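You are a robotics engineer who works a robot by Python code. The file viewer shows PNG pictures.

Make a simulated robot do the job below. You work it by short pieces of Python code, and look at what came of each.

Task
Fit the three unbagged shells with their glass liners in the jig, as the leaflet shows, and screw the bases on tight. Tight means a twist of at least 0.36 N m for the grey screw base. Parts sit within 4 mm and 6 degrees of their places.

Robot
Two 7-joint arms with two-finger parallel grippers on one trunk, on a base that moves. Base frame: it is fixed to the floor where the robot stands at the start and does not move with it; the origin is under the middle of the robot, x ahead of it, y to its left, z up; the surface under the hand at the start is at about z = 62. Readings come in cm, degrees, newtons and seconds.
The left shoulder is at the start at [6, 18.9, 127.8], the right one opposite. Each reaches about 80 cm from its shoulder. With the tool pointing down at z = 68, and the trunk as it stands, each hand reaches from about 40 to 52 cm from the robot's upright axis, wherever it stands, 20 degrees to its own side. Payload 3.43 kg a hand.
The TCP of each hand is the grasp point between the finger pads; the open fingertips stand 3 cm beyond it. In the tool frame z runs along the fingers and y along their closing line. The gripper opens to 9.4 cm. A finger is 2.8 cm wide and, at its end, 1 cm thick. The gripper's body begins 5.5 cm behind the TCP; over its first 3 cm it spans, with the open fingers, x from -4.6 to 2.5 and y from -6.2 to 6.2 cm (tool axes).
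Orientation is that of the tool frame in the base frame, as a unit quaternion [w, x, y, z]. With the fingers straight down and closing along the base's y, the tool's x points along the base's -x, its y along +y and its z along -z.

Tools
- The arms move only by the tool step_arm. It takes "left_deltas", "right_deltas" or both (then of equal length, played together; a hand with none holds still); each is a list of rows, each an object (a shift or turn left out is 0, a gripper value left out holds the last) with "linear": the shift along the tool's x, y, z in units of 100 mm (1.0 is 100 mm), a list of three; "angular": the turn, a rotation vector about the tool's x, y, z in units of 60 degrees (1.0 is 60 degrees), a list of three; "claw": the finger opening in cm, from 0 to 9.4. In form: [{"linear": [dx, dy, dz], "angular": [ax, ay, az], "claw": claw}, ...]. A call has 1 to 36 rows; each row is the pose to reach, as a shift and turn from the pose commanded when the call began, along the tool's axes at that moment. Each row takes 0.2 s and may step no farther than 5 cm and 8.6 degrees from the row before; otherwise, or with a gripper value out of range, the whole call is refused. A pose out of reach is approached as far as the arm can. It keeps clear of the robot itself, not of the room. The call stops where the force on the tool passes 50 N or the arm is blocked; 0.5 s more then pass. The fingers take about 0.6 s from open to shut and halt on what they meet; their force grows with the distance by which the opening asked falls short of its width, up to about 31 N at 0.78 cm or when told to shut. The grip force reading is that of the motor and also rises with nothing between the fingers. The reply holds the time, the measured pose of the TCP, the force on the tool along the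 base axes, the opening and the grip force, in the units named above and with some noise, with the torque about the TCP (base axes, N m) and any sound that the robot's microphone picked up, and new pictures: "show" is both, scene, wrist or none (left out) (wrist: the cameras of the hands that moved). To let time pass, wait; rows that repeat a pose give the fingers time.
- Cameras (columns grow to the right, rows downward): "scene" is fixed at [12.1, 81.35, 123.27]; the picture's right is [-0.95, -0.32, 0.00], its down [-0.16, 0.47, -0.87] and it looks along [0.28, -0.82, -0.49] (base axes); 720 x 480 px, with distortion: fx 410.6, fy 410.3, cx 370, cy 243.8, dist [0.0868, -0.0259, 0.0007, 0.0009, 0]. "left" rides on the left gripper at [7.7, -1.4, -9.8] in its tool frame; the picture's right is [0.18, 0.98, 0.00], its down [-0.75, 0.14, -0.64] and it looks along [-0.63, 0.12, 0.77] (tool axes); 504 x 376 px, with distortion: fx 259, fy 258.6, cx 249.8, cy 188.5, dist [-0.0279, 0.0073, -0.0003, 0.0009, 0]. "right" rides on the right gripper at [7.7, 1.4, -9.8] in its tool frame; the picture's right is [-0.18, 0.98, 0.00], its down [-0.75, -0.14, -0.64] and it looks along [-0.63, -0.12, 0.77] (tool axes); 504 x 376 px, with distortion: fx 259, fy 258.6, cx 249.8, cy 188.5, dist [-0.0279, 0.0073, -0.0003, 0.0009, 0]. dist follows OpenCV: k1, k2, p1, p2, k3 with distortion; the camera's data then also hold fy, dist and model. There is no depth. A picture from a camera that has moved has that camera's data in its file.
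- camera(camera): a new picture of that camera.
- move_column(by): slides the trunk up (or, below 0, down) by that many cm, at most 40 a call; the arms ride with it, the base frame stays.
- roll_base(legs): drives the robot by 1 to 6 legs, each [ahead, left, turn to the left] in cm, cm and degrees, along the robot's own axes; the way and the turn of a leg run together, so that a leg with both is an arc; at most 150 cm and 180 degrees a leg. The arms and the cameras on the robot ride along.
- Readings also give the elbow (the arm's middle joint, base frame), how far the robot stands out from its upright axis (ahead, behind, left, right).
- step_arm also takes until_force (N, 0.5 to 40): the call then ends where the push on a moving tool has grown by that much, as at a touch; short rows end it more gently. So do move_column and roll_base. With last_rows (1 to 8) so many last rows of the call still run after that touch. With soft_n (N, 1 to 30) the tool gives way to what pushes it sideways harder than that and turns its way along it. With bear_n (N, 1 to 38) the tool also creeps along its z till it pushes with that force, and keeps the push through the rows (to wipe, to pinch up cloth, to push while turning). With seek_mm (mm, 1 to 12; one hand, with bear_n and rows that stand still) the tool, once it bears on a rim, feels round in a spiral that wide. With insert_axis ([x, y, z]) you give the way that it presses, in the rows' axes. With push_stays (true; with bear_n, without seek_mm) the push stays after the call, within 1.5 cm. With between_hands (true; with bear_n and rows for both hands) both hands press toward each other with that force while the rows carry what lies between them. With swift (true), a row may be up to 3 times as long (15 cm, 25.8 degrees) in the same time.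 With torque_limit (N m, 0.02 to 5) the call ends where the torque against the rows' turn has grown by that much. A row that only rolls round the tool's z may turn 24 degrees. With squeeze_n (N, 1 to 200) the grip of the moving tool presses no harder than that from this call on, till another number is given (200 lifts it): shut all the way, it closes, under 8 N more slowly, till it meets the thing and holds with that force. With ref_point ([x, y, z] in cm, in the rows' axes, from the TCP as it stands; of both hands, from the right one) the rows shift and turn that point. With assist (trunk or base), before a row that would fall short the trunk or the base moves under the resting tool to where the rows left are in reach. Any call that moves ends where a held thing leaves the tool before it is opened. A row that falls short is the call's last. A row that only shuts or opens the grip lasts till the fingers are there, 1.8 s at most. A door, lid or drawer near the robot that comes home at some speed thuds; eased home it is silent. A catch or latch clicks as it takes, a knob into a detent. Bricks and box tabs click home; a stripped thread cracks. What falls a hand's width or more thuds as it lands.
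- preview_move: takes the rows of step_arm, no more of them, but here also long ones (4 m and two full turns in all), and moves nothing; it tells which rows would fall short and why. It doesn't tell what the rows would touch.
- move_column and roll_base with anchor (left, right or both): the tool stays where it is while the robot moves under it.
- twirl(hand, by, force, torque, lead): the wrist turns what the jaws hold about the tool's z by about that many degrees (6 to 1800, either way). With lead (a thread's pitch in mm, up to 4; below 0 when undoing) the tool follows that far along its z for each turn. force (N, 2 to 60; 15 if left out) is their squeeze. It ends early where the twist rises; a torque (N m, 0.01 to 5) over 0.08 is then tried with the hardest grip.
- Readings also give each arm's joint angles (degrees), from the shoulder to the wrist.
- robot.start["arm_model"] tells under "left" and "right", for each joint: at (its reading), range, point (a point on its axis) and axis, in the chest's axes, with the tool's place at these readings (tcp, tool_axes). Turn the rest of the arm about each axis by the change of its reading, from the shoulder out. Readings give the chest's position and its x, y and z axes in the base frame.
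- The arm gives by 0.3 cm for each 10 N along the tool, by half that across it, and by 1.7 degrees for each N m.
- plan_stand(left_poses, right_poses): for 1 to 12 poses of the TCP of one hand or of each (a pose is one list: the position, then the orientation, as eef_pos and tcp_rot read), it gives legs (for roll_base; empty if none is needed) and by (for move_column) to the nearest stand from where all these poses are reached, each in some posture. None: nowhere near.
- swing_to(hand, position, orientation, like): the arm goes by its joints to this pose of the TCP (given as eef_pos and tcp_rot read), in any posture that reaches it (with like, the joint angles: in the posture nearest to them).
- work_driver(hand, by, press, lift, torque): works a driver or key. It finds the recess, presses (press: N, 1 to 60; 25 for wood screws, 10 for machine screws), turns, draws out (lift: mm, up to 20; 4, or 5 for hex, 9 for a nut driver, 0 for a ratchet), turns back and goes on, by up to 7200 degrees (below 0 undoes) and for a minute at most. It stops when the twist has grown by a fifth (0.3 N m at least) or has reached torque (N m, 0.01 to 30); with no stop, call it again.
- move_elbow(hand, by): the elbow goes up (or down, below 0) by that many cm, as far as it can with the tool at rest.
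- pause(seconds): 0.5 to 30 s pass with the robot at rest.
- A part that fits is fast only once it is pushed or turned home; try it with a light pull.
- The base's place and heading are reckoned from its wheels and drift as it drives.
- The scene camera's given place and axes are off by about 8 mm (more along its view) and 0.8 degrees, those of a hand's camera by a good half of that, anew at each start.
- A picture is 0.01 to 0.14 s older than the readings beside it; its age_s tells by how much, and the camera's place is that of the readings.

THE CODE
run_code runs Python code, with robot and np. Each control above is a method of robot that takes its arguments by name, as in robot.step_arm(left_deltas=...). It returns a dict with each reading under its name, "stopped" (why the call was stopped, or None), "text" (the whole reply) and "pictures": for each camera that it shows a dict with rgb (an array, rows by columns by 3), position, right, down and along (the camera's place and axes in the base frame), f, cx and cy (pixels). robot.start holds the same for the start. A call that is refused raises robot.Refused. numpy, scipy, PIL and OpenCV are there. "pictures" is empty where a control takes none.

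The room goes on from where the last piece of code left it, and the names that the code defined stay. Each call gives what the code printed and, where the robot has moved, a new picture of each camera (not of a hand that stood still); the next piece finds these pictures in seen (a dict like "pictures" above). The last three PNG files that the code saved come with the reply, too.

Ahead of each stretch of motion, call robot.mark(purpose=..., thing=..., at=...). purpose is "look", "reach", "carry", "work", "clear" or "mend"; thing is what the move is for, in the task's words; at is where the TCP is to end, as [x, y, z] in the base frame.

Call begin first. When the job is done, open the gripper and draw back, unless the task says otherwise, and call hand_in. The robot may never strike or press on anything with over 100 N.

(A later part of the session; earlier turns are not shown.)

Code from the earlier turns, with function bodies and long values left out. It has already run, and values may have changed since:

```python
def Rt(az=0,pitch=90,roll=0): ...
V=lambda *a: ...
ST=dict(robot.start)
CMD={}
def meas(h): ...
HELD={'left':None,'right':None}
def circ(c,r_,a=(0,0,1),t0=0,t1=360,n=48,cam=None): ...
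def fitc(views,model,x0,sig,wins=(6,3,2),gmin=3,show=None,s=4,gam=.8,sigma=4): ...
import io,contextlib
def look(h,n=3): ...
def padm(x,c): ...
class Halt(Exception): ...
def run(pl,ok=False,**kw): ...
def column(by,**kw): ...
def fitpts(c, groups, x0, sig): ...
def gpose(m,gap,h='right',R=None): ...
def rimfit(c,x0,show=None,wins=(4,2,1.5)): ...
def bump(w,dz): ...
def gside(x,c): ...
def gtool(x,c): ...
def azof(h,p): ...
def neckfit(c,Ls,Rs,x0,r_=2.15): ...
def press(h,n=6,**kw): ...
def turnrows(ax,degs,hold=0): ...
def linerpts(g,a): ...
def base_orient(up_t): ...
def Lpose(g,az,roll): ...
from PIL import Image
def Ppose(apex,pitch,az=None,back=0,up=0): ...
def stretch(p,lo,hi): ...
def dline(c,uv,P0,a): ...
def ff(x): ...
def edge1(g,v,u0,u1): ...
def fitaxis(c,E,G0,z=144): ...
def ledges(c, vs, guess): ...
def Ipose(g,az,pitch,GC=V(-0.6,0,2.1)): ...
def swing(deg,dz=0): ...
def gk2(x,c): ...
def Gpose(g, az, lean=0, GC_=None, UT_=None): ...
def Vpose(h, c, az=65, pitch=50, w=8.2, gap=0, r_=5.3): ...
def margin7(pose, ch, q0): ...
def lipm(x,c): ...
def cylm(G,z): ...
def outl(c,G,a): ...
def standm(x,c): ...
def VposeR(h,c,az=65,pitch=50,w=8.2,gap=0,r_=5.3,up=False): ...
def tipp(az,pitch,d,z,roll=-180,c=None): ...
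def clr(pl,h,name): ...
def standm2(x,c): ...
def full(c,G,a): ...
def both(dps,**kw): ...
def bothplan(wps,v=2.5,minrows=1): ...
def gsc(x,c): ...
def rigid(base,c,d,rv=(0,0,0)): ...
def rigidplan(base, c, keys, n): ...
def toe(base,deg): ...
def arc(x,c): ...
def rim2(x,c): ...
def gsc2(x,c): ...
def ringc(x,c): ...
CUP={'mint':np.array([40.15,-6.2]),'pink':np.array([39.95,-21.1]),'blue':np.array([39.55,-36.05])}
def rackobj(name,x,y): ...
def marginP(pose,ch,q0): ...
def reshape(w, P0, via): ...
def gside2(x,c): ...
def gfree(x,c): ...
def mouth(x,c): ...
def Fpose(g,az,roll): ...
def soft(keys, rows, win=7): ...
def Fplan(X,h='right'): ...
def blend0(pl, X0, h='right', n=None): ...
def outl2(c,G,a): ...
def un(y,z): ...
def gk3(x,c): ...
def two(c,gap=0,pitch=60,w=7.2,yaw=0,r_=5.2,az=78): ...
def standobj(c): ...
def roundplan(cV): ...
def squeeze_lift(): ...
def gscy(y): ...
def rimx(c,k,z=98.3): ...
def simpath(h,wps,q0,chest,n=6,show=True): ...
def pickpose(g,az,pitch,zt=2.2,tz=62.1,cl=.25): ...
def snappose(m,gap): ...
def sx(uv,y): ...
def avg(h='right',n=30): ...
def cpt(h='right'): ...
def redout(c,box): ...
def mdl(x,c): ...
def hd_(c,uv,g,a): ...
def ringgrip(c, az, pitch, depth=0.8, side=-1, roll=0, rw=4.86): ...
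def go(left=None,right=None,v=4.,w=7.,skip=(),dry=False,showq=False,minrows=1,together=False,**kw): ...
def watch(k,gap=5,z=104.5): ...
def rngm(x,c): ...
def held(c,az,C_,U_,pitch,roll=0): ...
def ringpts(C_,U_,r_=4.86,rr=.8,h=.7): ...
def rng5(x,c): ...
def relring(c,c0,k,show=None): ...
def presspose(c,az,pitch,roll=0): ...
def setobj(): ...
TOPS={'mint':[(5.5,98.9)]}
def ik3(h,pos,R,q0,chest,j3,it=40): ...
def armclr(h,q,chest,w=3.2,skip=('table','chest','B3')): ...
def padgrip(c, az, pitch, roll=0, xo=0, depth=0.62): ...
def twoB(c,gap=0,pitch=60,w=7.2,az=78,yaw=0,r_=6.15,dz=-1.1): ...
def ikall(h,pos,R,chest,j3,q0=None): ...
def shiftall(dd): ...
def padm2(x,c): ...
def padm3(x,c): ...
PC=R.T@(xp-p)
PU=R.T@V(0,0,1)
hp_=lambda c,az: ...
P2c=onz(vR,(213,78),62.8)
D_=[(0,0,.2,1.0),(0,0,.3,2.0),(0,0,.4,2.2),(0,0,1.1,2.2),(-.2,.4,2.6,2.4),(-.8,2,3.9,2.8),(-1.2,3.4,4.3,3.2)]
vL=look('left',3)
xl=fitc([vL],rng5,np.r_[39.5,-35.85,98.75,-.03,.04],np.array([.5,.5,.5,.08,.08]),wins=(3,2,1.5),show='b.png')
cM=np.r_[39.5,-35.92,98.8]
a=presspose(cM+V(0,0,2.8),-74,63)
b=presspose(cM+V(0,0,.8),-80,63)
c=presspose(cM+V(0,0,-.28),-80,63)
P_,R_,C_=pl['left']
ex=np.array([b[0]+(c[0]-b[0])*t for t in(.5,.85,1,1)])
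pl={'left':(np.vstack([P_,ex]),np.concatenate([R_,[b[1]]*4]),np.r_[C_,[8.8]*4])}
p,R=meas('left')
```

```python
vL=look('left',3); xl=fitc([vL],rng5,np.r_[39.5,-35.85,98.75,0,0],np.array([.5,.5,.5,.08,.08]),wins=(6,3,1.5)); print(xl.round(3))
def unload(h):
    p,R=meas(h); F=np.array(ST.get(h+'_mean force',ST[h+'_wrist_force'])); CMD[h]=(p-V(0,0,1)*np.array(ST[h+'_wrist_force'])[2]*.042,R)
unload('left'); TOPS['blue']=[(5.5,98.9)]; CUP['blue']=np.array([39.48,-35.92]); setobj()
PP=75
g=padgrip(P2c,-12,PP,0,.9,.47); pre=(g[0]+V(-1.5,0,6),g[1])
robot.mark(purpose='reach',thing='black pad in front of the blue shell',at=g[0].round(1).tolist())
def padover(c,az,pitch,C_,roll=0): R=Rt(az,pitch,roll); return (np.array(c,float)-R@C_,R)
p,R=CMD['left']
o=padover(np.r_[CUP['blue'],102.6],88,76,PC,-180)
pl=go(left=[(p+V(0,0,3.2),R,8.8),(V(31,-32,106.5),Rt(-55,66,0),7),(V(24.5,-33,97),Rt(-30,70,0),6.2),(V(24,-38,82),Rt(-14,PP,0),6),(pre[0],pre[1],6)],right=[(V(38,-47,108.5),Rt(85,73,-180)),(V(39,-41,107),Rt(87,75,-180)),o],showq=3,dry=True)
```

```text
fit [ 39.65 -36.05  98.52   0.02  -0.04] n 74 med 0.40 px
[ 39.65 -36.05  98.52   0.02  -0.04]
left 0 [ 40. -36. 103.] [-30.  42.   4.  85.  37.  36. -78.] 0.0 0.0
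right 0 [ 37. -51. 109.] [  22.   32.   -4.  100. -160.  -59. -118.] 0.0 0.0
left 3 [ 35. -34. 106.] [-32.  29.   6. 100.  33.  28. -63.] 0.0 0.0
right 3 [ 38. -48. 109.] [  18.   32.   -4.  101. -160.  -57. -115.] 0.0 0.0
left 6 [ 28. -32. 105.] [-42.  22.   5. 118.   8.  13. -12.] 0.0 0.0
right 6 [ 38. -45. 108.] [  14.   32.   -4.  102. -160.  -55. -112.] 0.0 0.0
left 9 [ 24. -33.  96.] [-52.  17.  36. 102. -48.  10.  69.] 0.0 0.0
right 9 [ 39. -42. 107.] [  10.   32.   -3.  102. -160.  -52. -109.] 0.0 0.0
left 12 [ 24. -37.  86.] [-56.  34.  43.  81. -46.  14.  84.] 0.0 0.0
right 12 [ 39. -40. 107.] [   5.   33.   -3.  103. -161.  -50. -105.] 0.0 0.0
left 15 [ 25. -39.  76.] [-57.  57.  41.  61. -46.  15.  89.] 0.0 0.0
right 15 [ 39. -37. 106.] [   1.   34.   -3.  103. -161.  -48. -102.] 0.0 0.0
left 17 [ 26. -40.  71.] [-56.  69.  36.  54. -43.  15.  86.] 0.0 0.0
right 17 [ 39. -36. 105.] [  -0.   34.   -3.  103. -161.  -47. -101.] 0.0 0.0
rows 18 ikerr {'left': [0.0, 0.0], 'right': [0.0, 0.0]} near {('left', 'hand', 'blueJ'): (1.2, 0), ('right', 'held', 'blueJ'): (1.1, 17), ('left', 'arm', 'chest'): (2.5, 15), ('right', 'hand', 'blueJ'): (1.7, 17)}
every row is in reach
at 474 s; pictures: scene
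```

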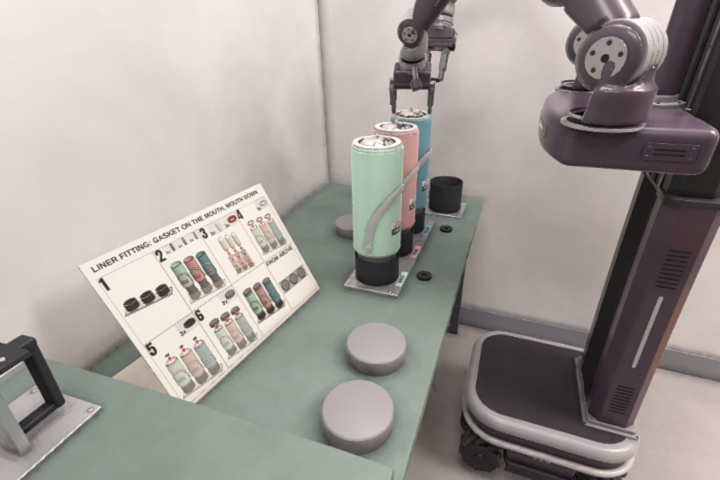

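```python
run(pl)
vL=look('left',4); vR=look('right',4)
xr=fitc([vR],rng5,np.r_[CUP['blue'],98.75,0,0],np.array([.5,.5,.3,.06,.06]),wins=(6,3,1.5),show='a.png'); print(xr.round(3))
def padm4(x,c): return [circ(x[:3],1.96,cam=c,t0=110,t1=250,n=24),circ(x[:3],.67,cam=c,t0=-70,t1=70,n=14),circ(x[:3]-V(0,0,x[3]),1.96,cam=c,t0=-50,t1=50,n=20)]
xp=fitc([vL],padm4,np.r_[P2c,.8],np.array([1,1,.15,.3]),wins=(10,5,2),show='b.png')
```

```text
t 478.7 stopped None
  left [ 26.01 -39.59  71.51] dcmd [-0.14  0.27  0.05] 0.5deg F [-0.7, 0.0, -0.3] T [0.0, -0.01, 0.03] w 6.01 0.0 q [-56, 67, 37, 55, -45, 15, 87]
  right [ 39.41 -36.02 105.09] dcmd [-0.07 -0.23 -0.13] 0.3deg F [-0.3, 0.5, 0.1] T [0.02, 0.0, -0.02] w 3.87 31.3 q [-1, 33, -1, 101, -161, -47, -101]
  > left joints allow a turn about the tool's z of: [280.0, -100.0]
  > right joints allow a turn about the tool's z of: [270.0, -70.0]
  > stops so far: 1
fit [ 39.64 -35.95  98.64  -0.     0.03] n 68 med 0.16 px
[ 39.64 -35.95  98.64  -0.     0.03]
fit [ 27.48 -39.95  62.81   0.8 ] n 52 med 0.08 px
at 479 s; pictures: scene, right, left, a.png, b.png
```

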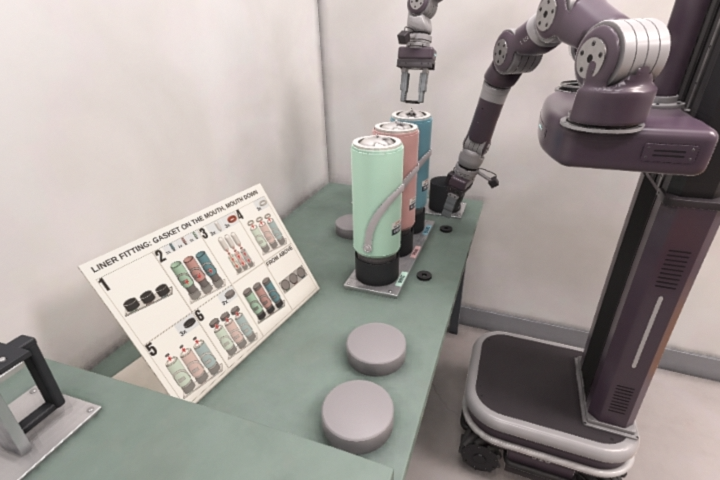

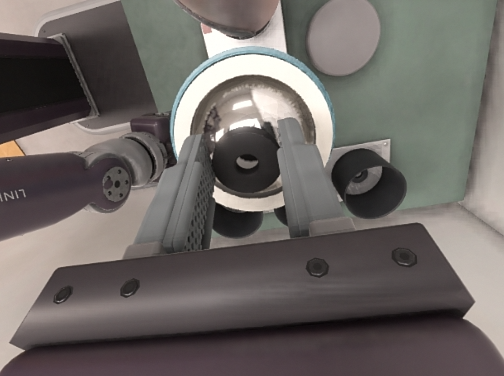

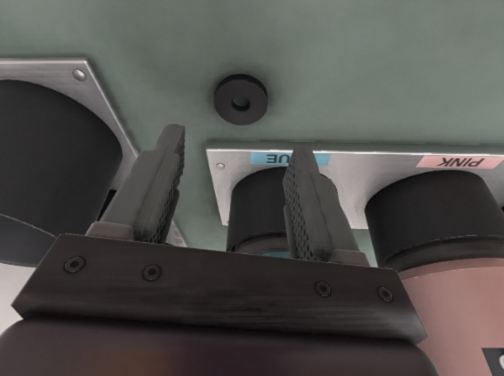

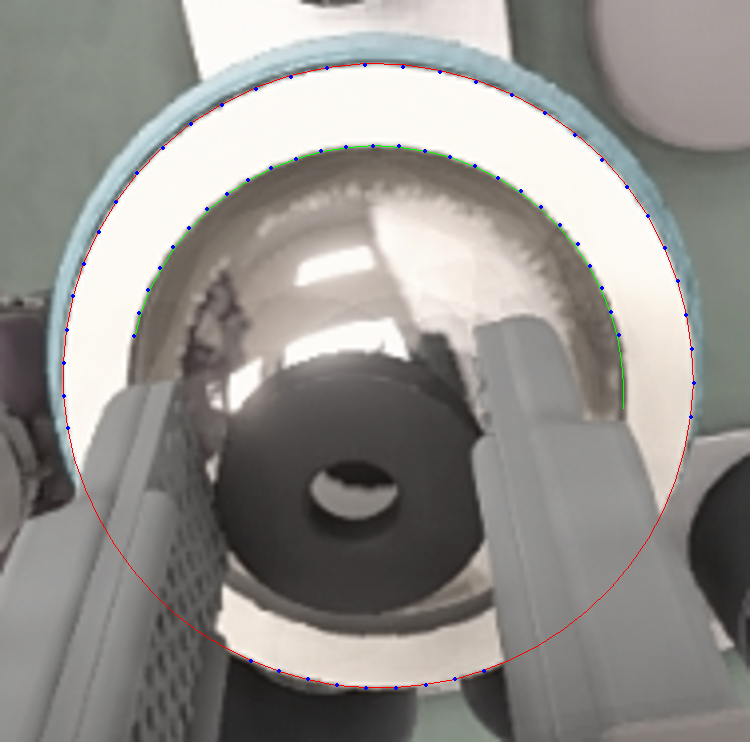

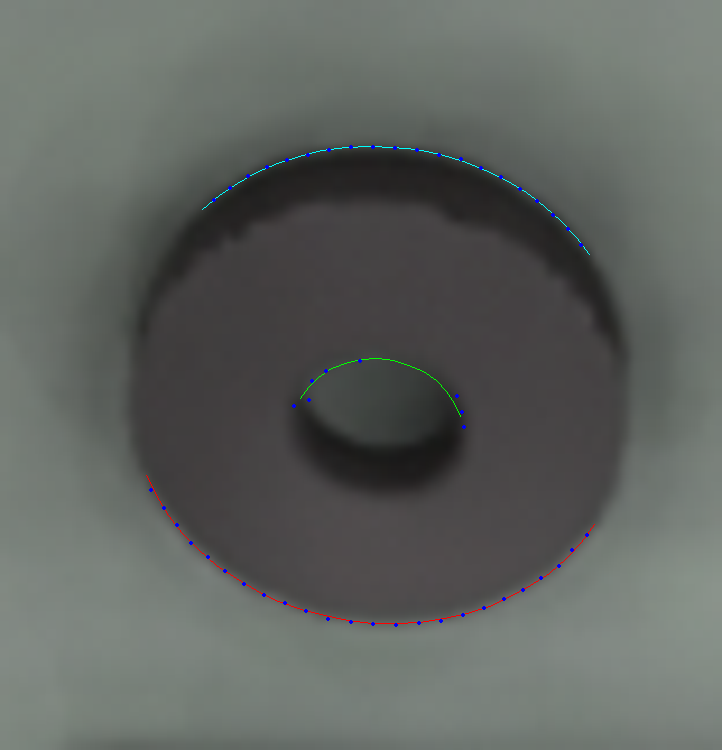

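```python
CUP['blue']=xr[:2].copy(); setobj(); P2c=xp[:3].copy()
p,R=CMD['right']; bc=p+R@(PC-PU*.8); print('pad bottom centre',bc,'tilt',np.degrees(np.arccos((R@PU)[2])))
d=np.r_[CUP['blue'],99.5+.42]-bc; print(d)
robot.mark(purpose='carry',thing='first black pad onto the blue liner\'s pip',at=(p+d).round(1).tolist())
g=padgrip(P2c,-12,PP,0,.9,.47)
pl=go(left=[(g[0]+V(-.2,0,2),g[1],5.8),(g[0],g[1],5.6)],right=[(p+d*V(1,1,.25),R),(p+d,R)],v=1.8,skip=('blueJ',),dry=True,minrows=6)
run(pl)
vR=look('right',4); vL=look('left',2)
Image.fromarray(vR['rgb']).crop((170,70,330,230)).resize((960,960),Image.BICUBIC).point(lambda v:int(255*(v/255)**.7)).save('a.png')
p,R=meas('left'); print('left corner z',(p+R@V(1.4,0,3))[2])
```

```text
pad bottom centre [ 39.43 -35.99 101.68] tilt 11.156300830831553
[ 0.21  0.04 -1.76]
rows 6 ikerr {'left': [0.0, 0.0], 'right': [0.0, 0.0]} near {('left', 'arm', 'chest'): (0.1, 5), ('left', 'hand', 'table'): (0.3, 5)}
every row is in reach
t 480.5 stopped None
  left [ 27.54 -39.98  65.52] dcmd [-0.03 -0.01  0.05] 0.3deg F [-0.3, -0.3, 0.8] T [0.03, -0.02, 0.01] w 5.65 0.1 q [-54, 84, 27, 45, -39, 16, 80]
  right [ 39.75 -35.88 103.39] dcmd [0.13 0.1  0.06] 0.1deg F [0.3, 0.4, 2.5] T [-0.04, -0.01, 0.02] w 3.87 31.3 q [-1, 35, 0, 101, -160, -45, -102]
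  > left joints allow a turn about the tool's z of: [270.0, -60.0]
  > right joints allow a turn about the tool's z of: [270.0, -70.0]
  > stops so far: 1
left corner z 62.261887547789186
at 481 s; pictures: scene, right, left, a.png
```

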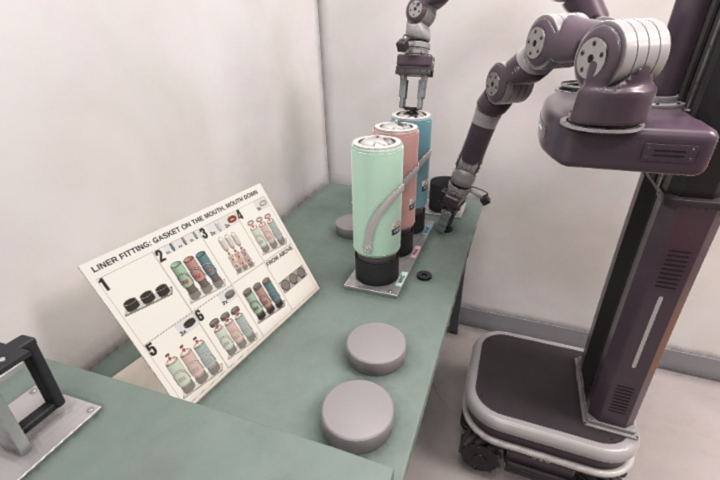

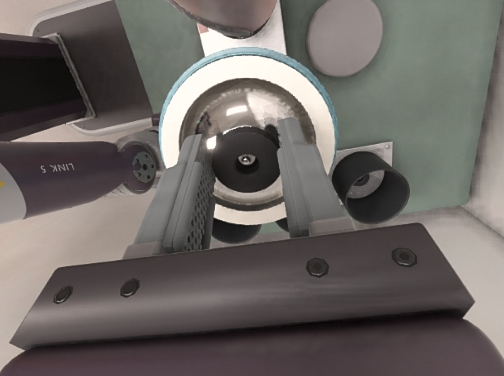

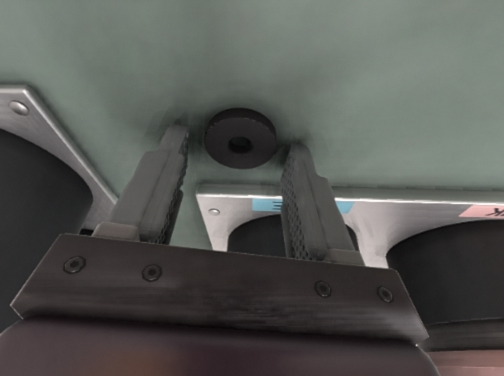

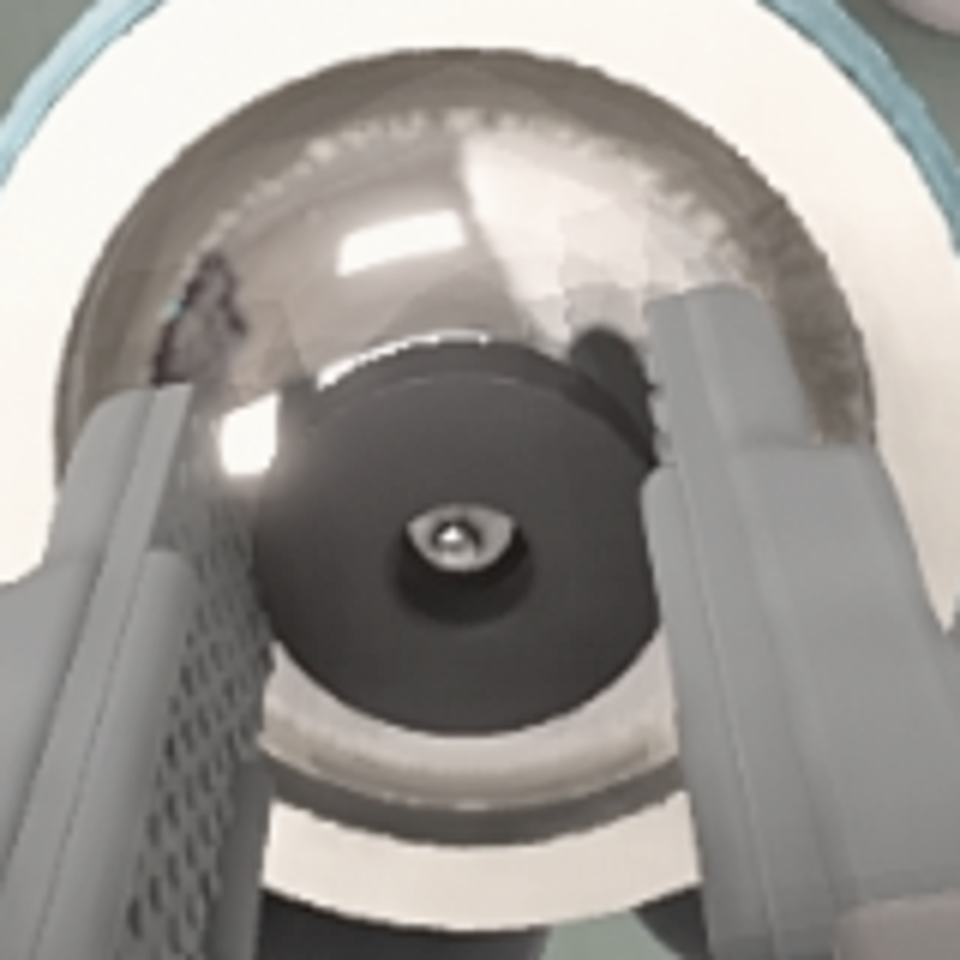

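```python
p,R=CMD['right']; pL,RL=CMD['left']
r=run({'right':(np.array([p-V(0,0,z) for z in(.15,.3,.42,.42,.42)]),np.array([R]*5),np.zeros(5)),'left':(np.array([pL]*5),np.array([RL]*5),np.zeros(5))},ok=True)
vR=look('right',4); vL=look('left',4)
Image.fromarray(vR['rgb']).crop((170,70,330,230)).resize((800,800),Image.BICUBIC).point(lambda v:int(255*(v/255)**.7)).save('a.png')
def padm5(x,c): return [circ(x[:3],1.96,cam=c,t0=125,t1=235,n=24),circ(x[:3],.67,cam=c,t0=110,t1=250,n=14),circ(x[:3]-V(0,0,.8),1.96,cam=c,t0=-50,t1=50,n=20)]
xp=fitc([vL],padm5,P2c,np.array([.5,.5,.08]),wins=(6,3,2),show='b.png'); p,R=meas('left'); PCl=R.T@(xp-p); PUl=R.T@V(0,0,1); print(PCl,PUl)
```

```text
t 481.6 stopped None
  left [ 27.53 -39.99  65.54] dcmd [-0.01 -0.01  0.02] 0.3deg F [-1.3, 0.0, 1.2] T [-0.03, 0.03, 0.01] w 3.87 30.7 q [-54, 84, 27, 45, -40, 16, 82]
  right [ 39.62 -35.97 103.02] dcmd [-0.13 -0.09  0.05] 0.1deg F [0.4, -0.1, 7.0] T [-0.1, -0.04, -0.01] w 3.87 30.8 q [-1, 35, 0, 101, -160, -45, -102]
  > left_mean force: [-0.93, -0.9, 1.14]
  > right_mean force: [0.02, 0.5, 7.2]
  > left joints allow a turn about the tool's z of: [270.0, -60.0]
  > right joints allow a turn about the tool's z of: [270.0, -70.0]
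  > stops so far: 1
fit [ 27.38 -39.97  62.74] n 58 med 0.12 px
[ 0.87 -0.01  2.67] [-0.26  0.   -0.97]
at 482 s; pictures: scene, left, a.png, b.png
```

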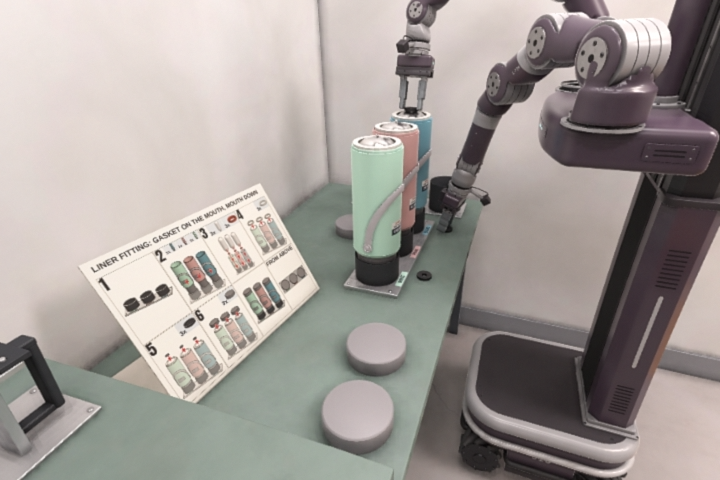

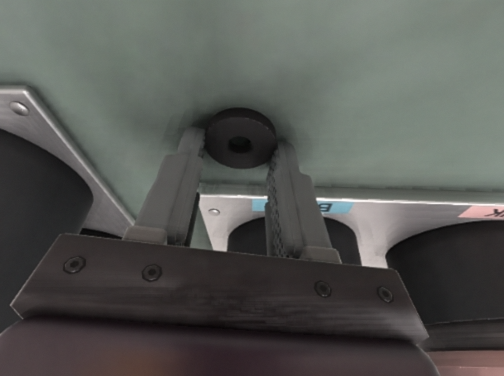

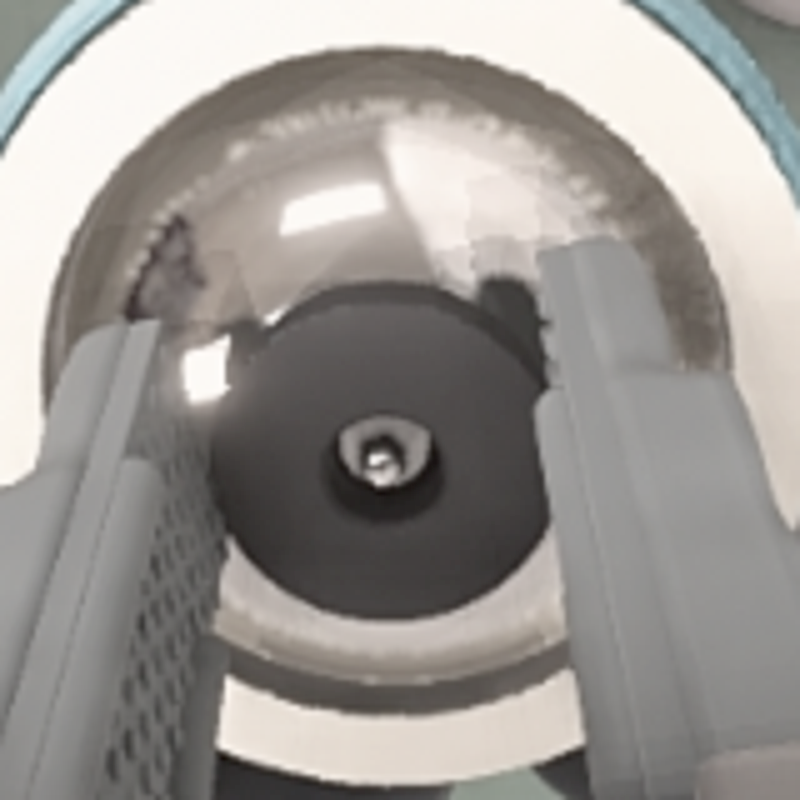

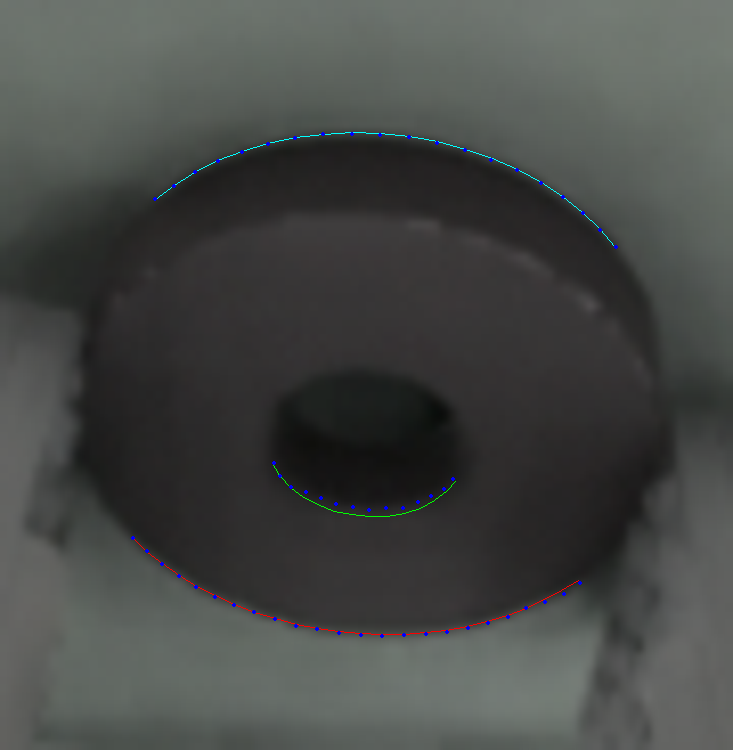

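```python
unload('right'); HELD['right']=None
robot.mark(purpose='clear',thing='first black pad on the blue liner',at=[39.6,-36.0,105.5])
p,R=CMD['right']
run({'right':(np.array([p+V(0,0,z) for z in(.25,.3,.4,1.3,2.6)]),np.array([R]*5),np.array([0,5.4,5.6,5.6,5.6]))},ok=True)
vR=look('right',4); TOPS['blue']=[(5.5,98.9),(2,100.4)]; setobj()
xp=fitc([vR],padm5,np.r_[CUP['blue'],100.3],np.array([.5,.5,.2]),wins=(6,3,2),show='a.png')
xr=fitc([vR],rngm,np.r_[CUP['blue'],98.7],np.array([.5,.5,.3]),wins=(6,3,1.5))
HELD['left']=np.array([np.r_[PCl+V(x,y,.4),.5] for x,y in((1.5,0),(-1.5,0),(0,1.5),(0,-1.5))])
pp_=lambda c,az: held(c,az,PCl,PUl,PP)
robot.mark(purpose='carry',thing='second black pad onto the pink liner\'s pip',at=pp_(np.r_[CUP['pink'],100.3],-40)[0].round(1).tolist())
c0=V(27.38,-39.97,62.8); pR,RR=CMD['right']
pl=go(left=[pp_(c0+V(-.5,0,5),-12),pp_(V(25,-37,82),-14),pp_(V(25.5,-29,101),-26),pp_(V(32,-23.5,105),-36),pp_(np.r_[CUP['pink'],102.8],-40)],right=[(pR+V(0,-3,2),Rt(88,72,-180),6.5),(V(39,-48,108),Rt(90,65,-180),7.2)],showq=3,dry=True,v=4.3)
```

```text
t 483.4 stopped None
  left [ 27.58 -40.    65.54] dcmd [ 0.05 -0.01  0.  ] 0.0deg F [0.3, 0.1, 1.6] T [-0.07, 0.01, -0.05] w 3.87 30.9 q [-54, 84, 28, 45, -40, 16, 82]
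  right [ 39.81 -35.72 105.53] dcmd [0.19 0.25 0.2 ] 0.6deg F [-0.3, -0.1, 0.1] T [-0.01, 0.0, -0.01] w 5.6 0.1 q [-2, 33, -1, 100, -161, -49, -100]
  > right joints allow a turn about the tool's z of: [270.0, -70.0]
  > stops so far: 1
fit [ 39.79 -35.73 100.62] n 57 med 0.05 px
fit [ 39.7  -35.8   98.76] n 63 med 0.26 px
left 0 [ 27. -40.  67.] [-55.  82.  27.  47. -39.  16.  80.] 0.0 0.0
right 0 [ 40. -36. 106.] [   0.   33.   -1.  100. -161.  -49. -101.] 0.0 0.0
left 3 [ 26. -39.  78.] [-56.  53.  39.  66. -43.  15.  85.] 0.0 0.0
right 3 [ 40. -38. 107.] [   4.   33.   -2.   99. -158.  -53. -106.] 0.0 0.0
left 6 [ 25. -35.  90.] [-53.  31.  35.  90. -37.  15.  72.] 0.0 0.0
right 6 [ 40. -41. 108.] [   9.   33.   -2.   99. -156.  -56. -112.] 0.0 0.0
left 9 [ 25. -31. 102.] [-47.  16.  21. 110. -17.  21.  39.] 0.0 0.0
right 9 [ 40. -43. 108.] [  13.   34.   -3.   97. -154.  -58. -117.] 0.0 0.0
left 12 [ 32. -24. 108.] [-30.  13.  13. 110.   3.  29.  -7.] 0.0 0.0
right 12 [ 39. -46. 108.] [  18.   35.   -3.   96. -154.  -62. -122.] 0.0 0.0
left 15 [ 40. -21. 106.] [-21.  26.  12.  96.   9.  33. -26.] 0.0 0.0
right 15 [ 39. -48. 108.] [  21.   37.   -3.   94. -154.  -64. -125.] 0.0 0.0
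rows 16 ikerr {'left': [0.0, 0.0], 'right': [0.0, 0.0]} near {('left', 'hand', 'blueJ'): (1.0, 1), ('left', 'hand', 'table'): (1.7, 0), ('left', 'arm', 'chest'): (0.7, 0), ('left', 'held', 'table'): (0.8, 0), ('right', 'hand', 'blueJ'): (2.5, 0), ('left', 'hand', 'pinkJ'): (2.1, 15), ('left', 'held', 'pinkJ'): (1.3, 15)}
every row is in reach
at 483 s; pictures: scene, right, a.png
```

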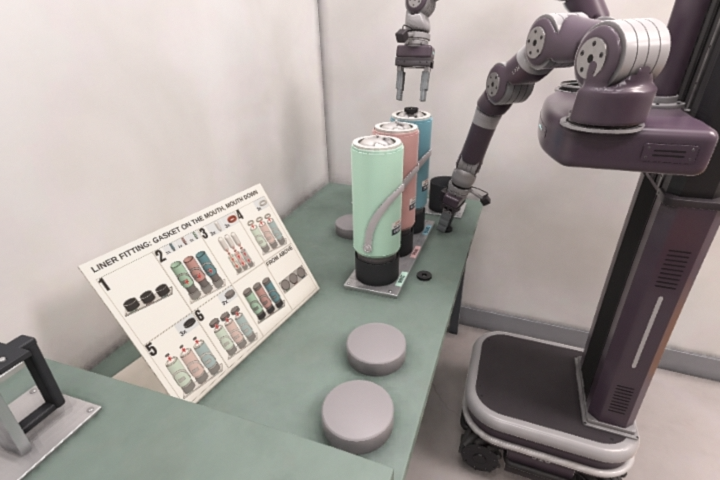

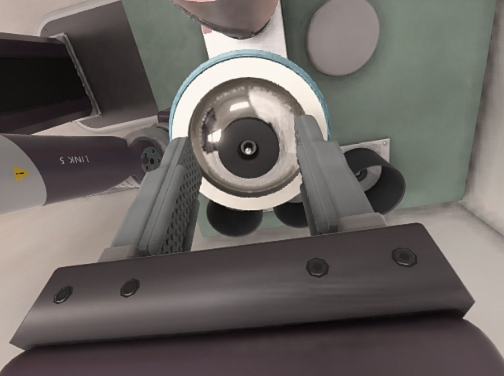

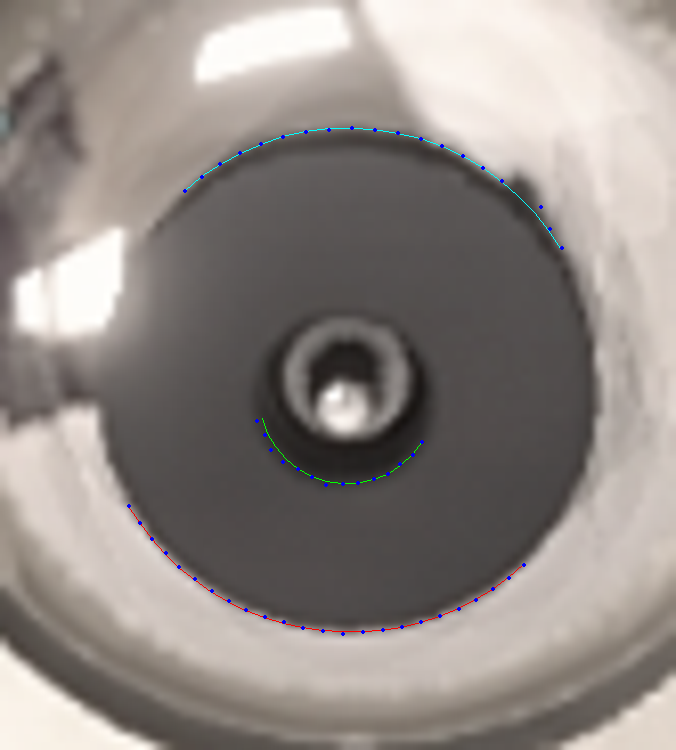

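```python
go(left=[pp_(c0+V(-2,0,4),-12),pp_(V(24.3,-37,82),-14),pp_(V(25.3,-29,101),-26),pp_(V(32,-23.5,105),-36),pp_(np.r_[CUP['pink'],102.8],-40)],right=[(pR+V(0,-3,2),Rt(88,72,-180),6.5),(V(39,-48,108),Rt(90,65,-180),7.2)],v=4.3)
vL=look('left',4); vR=look('right',3); p,R=meas('left'); print(p+R@PCl)
def ringfit(c,k,show=None):
    best=None
    for dz,tx,ty in((0,0,0),(.1,-.03,.03),(-.1,.03,-.03)):
        with contextlib.redirect_stdout(io.StringIO()) as o_: x=fitc([c],rng5,np.r_[CUP[k],98.75+dz,tx,ty],np.array([.5,.5,.3,.05,.05]),wins=(6,3,1.5))
        s_=o_.getvalue().split(); sc=float(s_[s_.index('med')+1])
        if best is None or sc<best[0]: best=(sc,x)
    return fitc([c],rng5,best[1],np.array([.5,.5,.3,.05,.05]),wins=(1.5,),show=show)
xr=ringfit(vL,'pink','a.png')
```

```text
rows 16 ikerr {'left': [0.0, 0.0], 'right': [0.0, 0.0]} near {('left', 'hand', 'blueJ'): (2.5, 0), ('left', 'hand', 'table'): (1.6, 0), ('left', 'arm', 'chest'): (0.4, 0), ('left', 'held', 'table'): (0.7, 0), ('right', 'hand', 'blueJ'): (2.5, 0), ('left', 'hand', 'pinkJ'): (2.1, 15), ('left', 'held', 'pinkJ'): (1.3, 15)}
every row is in reach
t 488.0 stopped None
  left [ 40.05 -21.3  105.47] dcmd [ 0.07 -0.03 -0.13] 0.1deg F [-0.7, -0.2, -0.9] T [-0.04, 0.0, 0.01] w 3.87 30.5 q [-20, 25, 12, 97, 9, 32, -27]
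  right [ 38.83 -48.03 108.  ] dcmd [-0.17 -0.03  0.  ] 0.4deg F [0.6, 0.0, 0.3] T [-0.01, -0.04, -0.02] w 7.17 0.0 q [20, 35, -1, 94, -154, -64, -124]
  > left joints allow a turn about the tool's z of: [140.0, -200.0]
  > right joints allow a turn about the tool's z of: [290.0, -40.0]
  > stops so far: 1
[ 39.94 -21.21 102.67]
fit [ 40.   -21.26  98.7   -0.    -0.02] n 70 med 0.15 px
at 488 s; pictures: scene, right, left, a.png
```

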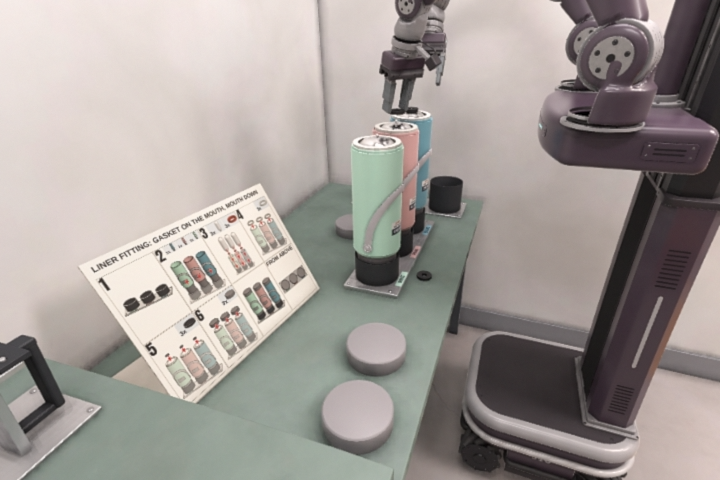

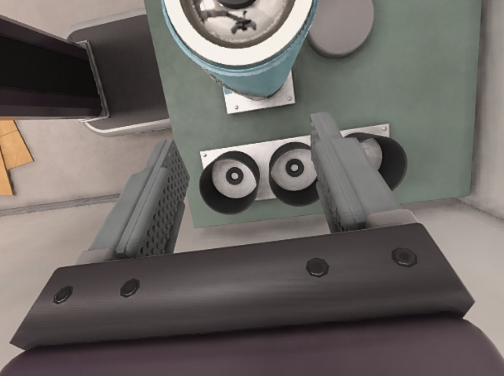

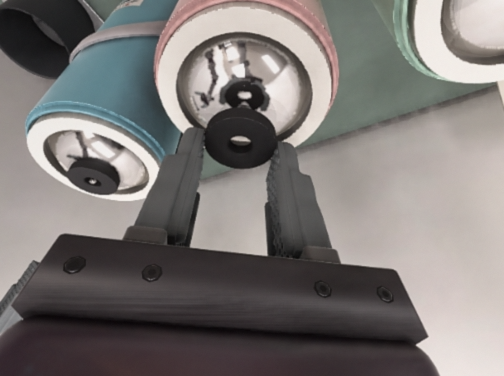

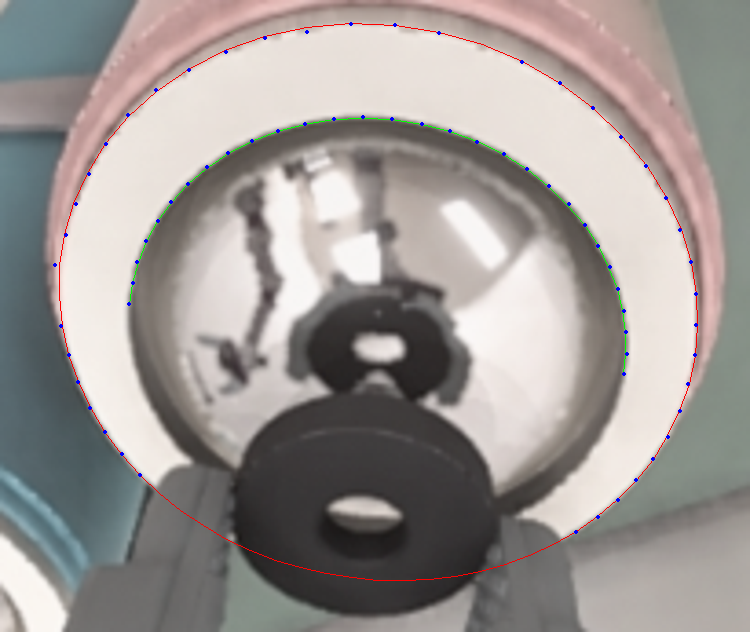

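```python
def setpad(k,xr,press=.25):
    CUP[k]=xr[:2].copy(); p,R=CMD['left']; d=np.r_[xr[:2],100.3-press]-(p+R@PCl); print(d)
    P_=np.array([p+d*V(.6,.6,.2),p+d*V(1,1,.5),p+d*V(1,1,.75),p+d*V(1,1,.9),p+d,p+d,p+d])
    run({'left':(P_,np.array([R]*7),np.zeros(7))},ok=True)
    vL=look('left',4); p,R=meas('left'); print('pad top',p+R@PCl)
    Image.fromarray(vL['rgb']).crop((160,50,330,210)).resize((850,800),Image.BICUBIC).point(lambda v:int(255*(v/255)**.7)).save('a.png')
setpad('pink',xr)
```

```text
[ 0.07 -0.05 -2.62]
t 489.5 stopped None
  left [ 39.92 -21.3  103.19] dcmd [-0.2   0.05  0.34] 0.3deg F [-0.4, -0.4, 8.5] T [-0.02, 0.16, 0.04] w 3.87 31.0 q [-20, 27, 14, 97, 11, 29, -28]
  right [ 38.74 -48.18 108.04] dcmd [-0.09 -0.15  0.04] 0.1deg F [-0.9, 0.3, 1.1] T [0.0, -0.02, 0.0] w 7.17 0.1 q [20, 35, -1, 94, -154, -64, -124]
  > left_mean force: [-0.57, -0.4, 8.49]
  > right_mean force: [0.37, -0.23, -0.4]
  > left joints allow a turn about the tool's z of: [140.0, -200.0]
  > stops so far: 1
pad top [ 39.81 -21.22 100.39]
at 490 s; pictures: scene, left, a.png
```

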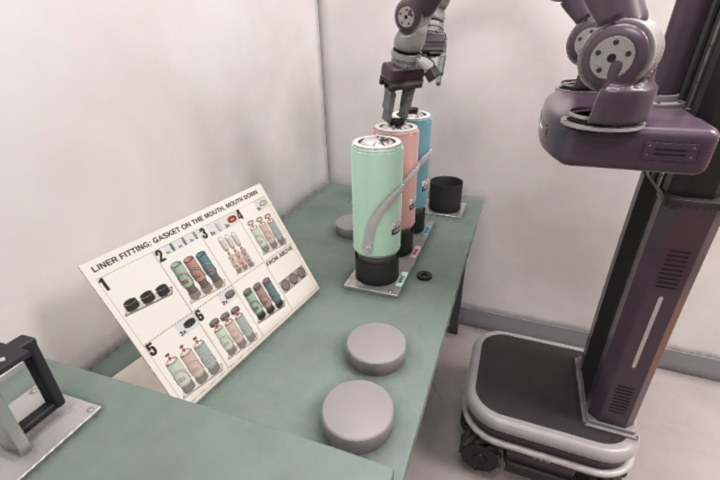

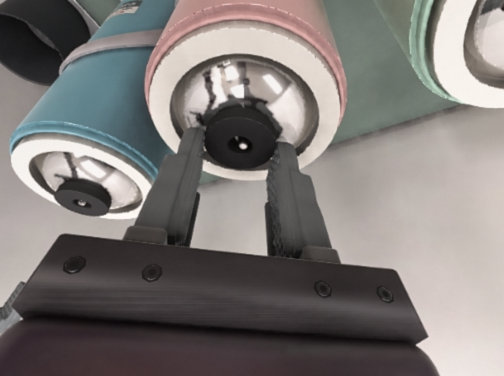

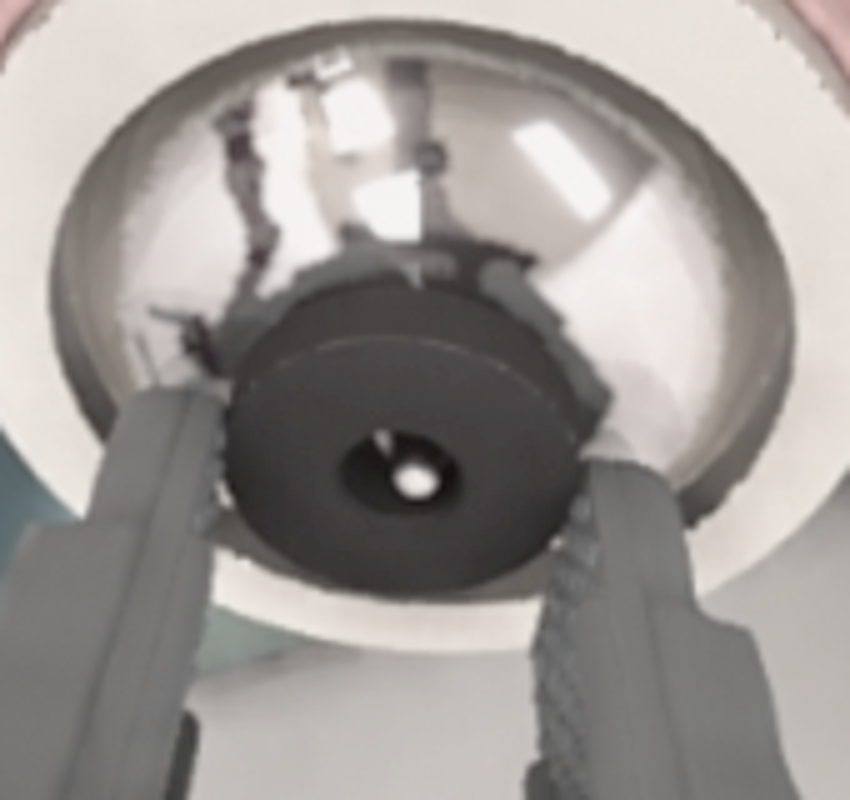

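```python
unload('left'); HELD['left']=None; TOPS['pink']=[(5.5,98.9),(2,100.4)]; setobj()
robot.mark(purpose='clear',thing='second black pad on the pink liner',at=[39.9,-21.3,105.5])
p,R=CMD['left']
run({'left':(np.array([p+V(0,0,z) for z in(.3,.35,.5,1.4,2.7)]),np.array([R]*5),np.array([0,5.4,5.8,5.8,5.8]))},ok=True)
vL=look('left',3); xp=fitc([vL],padm5,np.r_[CUP['pink'],100.35],np.array([.5,.5,.2]),wins=(6,3,2)); xr=ringfit(vL,'pink')
P1c=V(28.25,-10.3,62.8); g=padgrip(P1c,-10,PP,0,.9,.47); pre=(g[0]+V(-2,0,6),g[1])
robot.mark(purpose='reach',thing='black pad in front of the mint shell',at=g[0].round(1).tolist())
go(left=[(V(34,-18,107),Rt(-32,PP,0),6),(V(25.5,-13.5,103),Rt(-20,PP,0),6),(V(24.3,-11,86),Rt(-12,PP,0),6),(pre[0],pre[1],6)],showq=3,v=4.3)
vL=look('left',4); xp=fitc([vL],padm4,np.r_[P1c,.8],np.array([1,1,.1,.2]),wins=(12,5,2),show='b.png')
```

```text
t 491.1 stopped None
  left [ 39.97 -21.21 105.49] dcmd [ 0.05  0.09 -0.04] 0.2deg F [0.4, -0.2, -0.3] T [0.03, -0.03, 0.01] w 5.77 0.1 q [-20, 24, 12, 97, 10, 32, -27]
  right [ 38.85 -48.09 108.04] dcmd [ 0.02 -0.06  0.04] 0.0deg F [0.4, -0.6, -0.2] T [-0.01, -0.01, 0.04] w 7.17 0.1 q [20, 35, -1, 94, -154, -64, -124]
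  > left joints allow a turn about the tool's z of: [140.0, -200.0]
  > stops so far: 1
fit [ 38.92 -20.67 101.92] n 34 med 0.47 px
fit [ 40.02 -21.13  98.58   0.    -0.01] n 84 med 0.11 px
left 0 [ 39. -21. 106.] [-21.  23.  12.  99.   9.  32. -25.] 0.0 0.0
left 3 [ 28. -15. 105.] [-21.   4.  19. 124.   3.  19.  -7.] 0.0 0.0
left 6 [ 25. -12.  97.] [-19.  -7.  51. 117. -13.   4.  16.] 0.0 0.0
left 9 [ 24. -11.  84.] [ -17.   -8.   95.   81. -149.    3.  155.] 0.0 0.1
left 12 [ 26. -10.  73.] [ -16.   27.   95.   53. -164.   10.  170.] 0.1 1.2
left 13 [ 26. -10.  71.] [ -16.   31.   95.   48. -164.   10.  170.] 0.1 1.2
rows 14 ikerr {'left': [0.1, 1.2]} near {('left', 'hand', 'pinkJ'): (2.9, 0), ('left', 'hand', 'mintJ'): (2.4, 13)}
left hand would fall short: row 10, 11, 12, 13, 14 (row 10: joint 3 at its end (1 is at the shoulder); short by 1.9 cm and 0.0 degrees; another posture of the arm reaches the last pose; with assist the robot looks for a place from
Traceback (most recent call last):
  File "code283", line 8, in <module>
    go(left=[(V(34,-18,107),Rt(-32,PP,0),6),(V(25.5,-13.5,103),Rt(-20,PP,0),6),(V(24.3,-11,86),Rt(-12,PP,0),6),(pre[0],pre[1],6)],showq=3,v=4.3)
    ~~^^^^^^^^^^^^^^^^^^^^^^^^^^^^^^^^^^^^^^^^^^^^^^^^^^^^^^^^^^^^^^^^^^^^^^^^^^^^^^^^^^^^^^^^^^^^^^^^^^^^^^^^^^^^^^^^^^^^^^^^^^^^^^^^^^^^^^^^^^
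  File "code236", line 11, in go
    assert 'every row' in t
           ^^^^^^^^^^^^^^^^
AssertionError
at 491 s; pictures: scene, left
```

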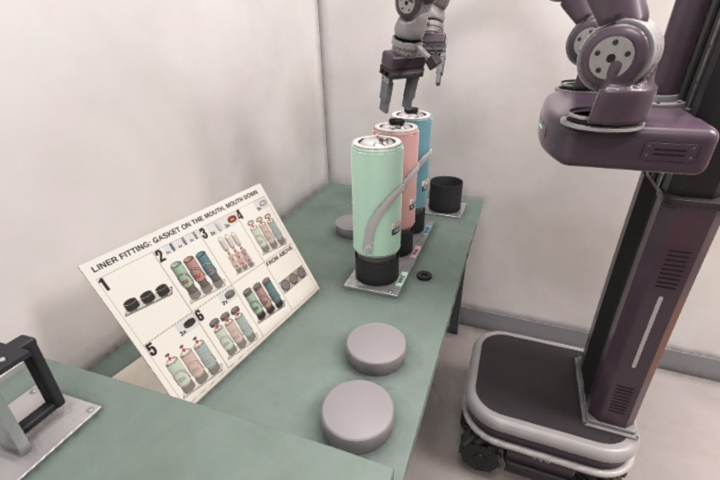

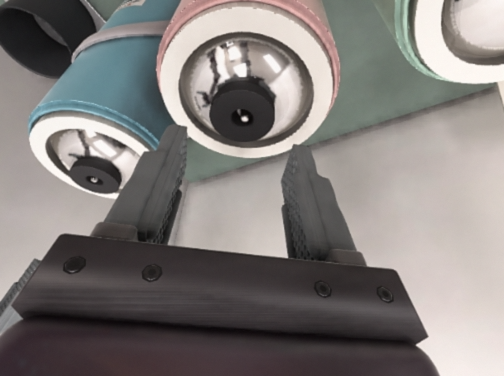

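```python
for az,pt in((22,72),(30,70),(15,68)):
    g=padgrip(P1c,az,pt,0,.9,.44); pre=(g[0]+V(-2,0,6),g[1]); print(az,pt)
    pl=go(left=[(V(34,-18,107),Rt(-20,74,0),6),(V(25.8,-13.5,103),Rt(az-12,pt,0),6),(V(25,-11,86),Rt(az,pt,0),6),(pre[0],pre[1],6),(g[0],g[1],6)],showq=4,v=4.3,dry=True)
```

```text
22 72
left 0 [ 39. -21. 106.] [-21.  24.  12.  98.   8.  32. -23.] 0.0 0.0
left 4 [ 32. -17. 107.] [-24.   8.  16. 117.  -9.  23.  19.] 0.0 0.0
left 8 [ 26. -13. 102.] [-27.  -4.  35. 123. -43.  17.  79.] 0.0 0.0
left 12 [ 25. -11.  86.] [-25.  -2.  85.  87. -95.  13. 141.] 0.0 0.0
left 16 [ 26. -10.  70.] [ -22.   37.   94.   44. -121.   15.  165.] 0.0 0.0
left 18 [ 28. -10.  65.] [ -21.   54.   86.   34. -120.   14.  162.] 0.0 0.0
rows 19 ikerr {'left': [0.0, 0.0]} near {('left', 'hand', 'pinkJ'): (2.6, 0), ('left', 'hand', 'table'): (0.3, 18)}
every row is in reach
30 70
left 0 [ 39. -21. 106.] [-21.  24.  12.  98.   8.  32. -23.] 0.0 0.0
left 4 [ 32. -17. 107.] [-24.   8.  16. 117.  -9.  23.  20.] 0.0 0.0
left 8 [ 26. -14. 104.] [-30.  -5.  32. 123. -43.  21.  84.] 0.0 0.0
left 12 [ 25. -11.  90.] [-28.  -7.  75.  96. -76.  17. 131.] 0.0 0.0
left 16 [ 26. -10.  74.] [ -26.   25.   95.   54. -109.   17.  164.] 0.0 0.0
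left 19 [ 28. -10.  65.] [ -23.   55.   85.   34. -109.   17.  162.] 0.0 0.0
rows 20 ikerr {'left': [0.0, 0.0]} near {('left', 'hand', 'pinkJ'): (2.6, 0), ('left', 'hand', 'table'): (0.3, 19), ('left', 'arm', 'chest'): (2.8, 19)}
every row is in reach
15 68
left 0 [ 39. -21. 106.] [-21.  24.  12.  98.   8.  32. -23.] 0.0 0.0
left 4 [ 30. -16. 106.] [-24.   5.  19. 121. -14.  19.  27.] 0.0 0.0
left 8 [ 25. -12.  97.] [-27. -11.  59. 113. -85.  13. 120.] 0.0 0.0
left 12 [ 25. -11.  79.] [ -25.   11.   95.   70. -133.   19.  172.] 0.0 0.0
left 16 [ 28. -10.  65.] [ -22.   54.   90.   31. -134.   18.  170.] 0.0 0.0
rows 17 ikerr {'left': [0.1, 1.0]} near {('left', 'hand', 'pinkJ'): (2.7, 0), ('left', 'hand', 'table'): (0.3, 16), ('left', 'arm', 'chest'): (2.1, 16)}
left hand would fall short: row 14, 15 (row 14: joint 3, 7 at its end (1 is at the shoulder); short by 2.2 cm and 1.0 degrees; another posture of the arm reaches the last pose; with assist the robot looks for a place from which th
at 491 s; pictures: scene
```

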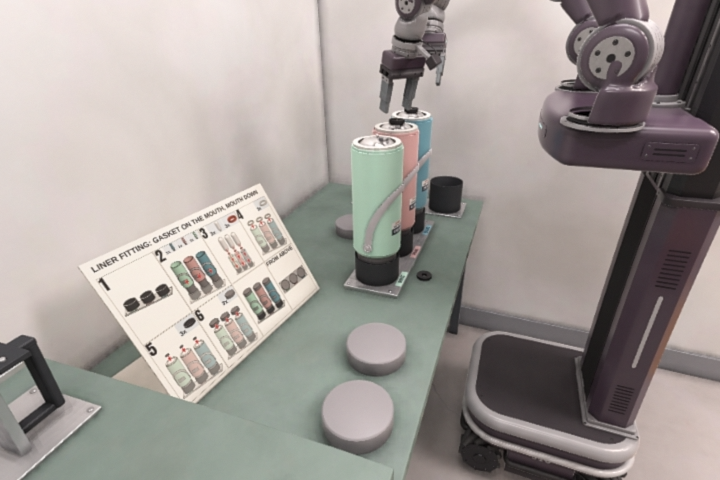

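```python
PP=74; az=22; g=padgrip(P1c,az,PP,0,.9,.46); pre=(g[0]+V(-1.5,0,6),g[1])
go(left=[(V(34,-18,107),Rt(-20,74,0),6),(V(25.8,-13.5,103),Rt(az-12,PP,0),6),(V(25.3,-11,86),Rt(az,PP,0),6),(pre[0],pre[1],6)],v=4.3)
vL=look('left',4); xp=fitc([vL],padm4,np.r_[P1c,.8],np.array([1,1,.1,.2]),wins=(12,5,2),show='b.png')
```

```text
rows 17 ikerr {'left': [0.0, 0.0]} near {('left', 'hand', 'pinkJ'): (2.6, 0)}
every row is in reach
t 495.1 stopped None
  left [ 26.84 -10.12  71.31] dcmd [ 0.05  0.17 -0.16] 0.3deg F [0.4, 0.0, -0.2] T [-0.03, -0.03, -0.01] w 5.99 0.0 q [-19, 32, 94, 47, -117, 12, 159]
  right [ 38.8  -48.06 108.02] dcmd [-0.03 -0.03  0.02] 0.5deg F [0.5, -0.2, 0.7] T [0.0, 0.01, 0.02] w 7.17 0.0 q [20, 37, -4, 96, -154, -64, -125]
  > left joints allow a turn about the tool's z of: [360.0, -20.0]
  > stops so far: 1
fit [ 29.1  -10.06  61.78   1.34] n 52 med 0.21 px
at 495 s; pictures: scene, left, b.png
```

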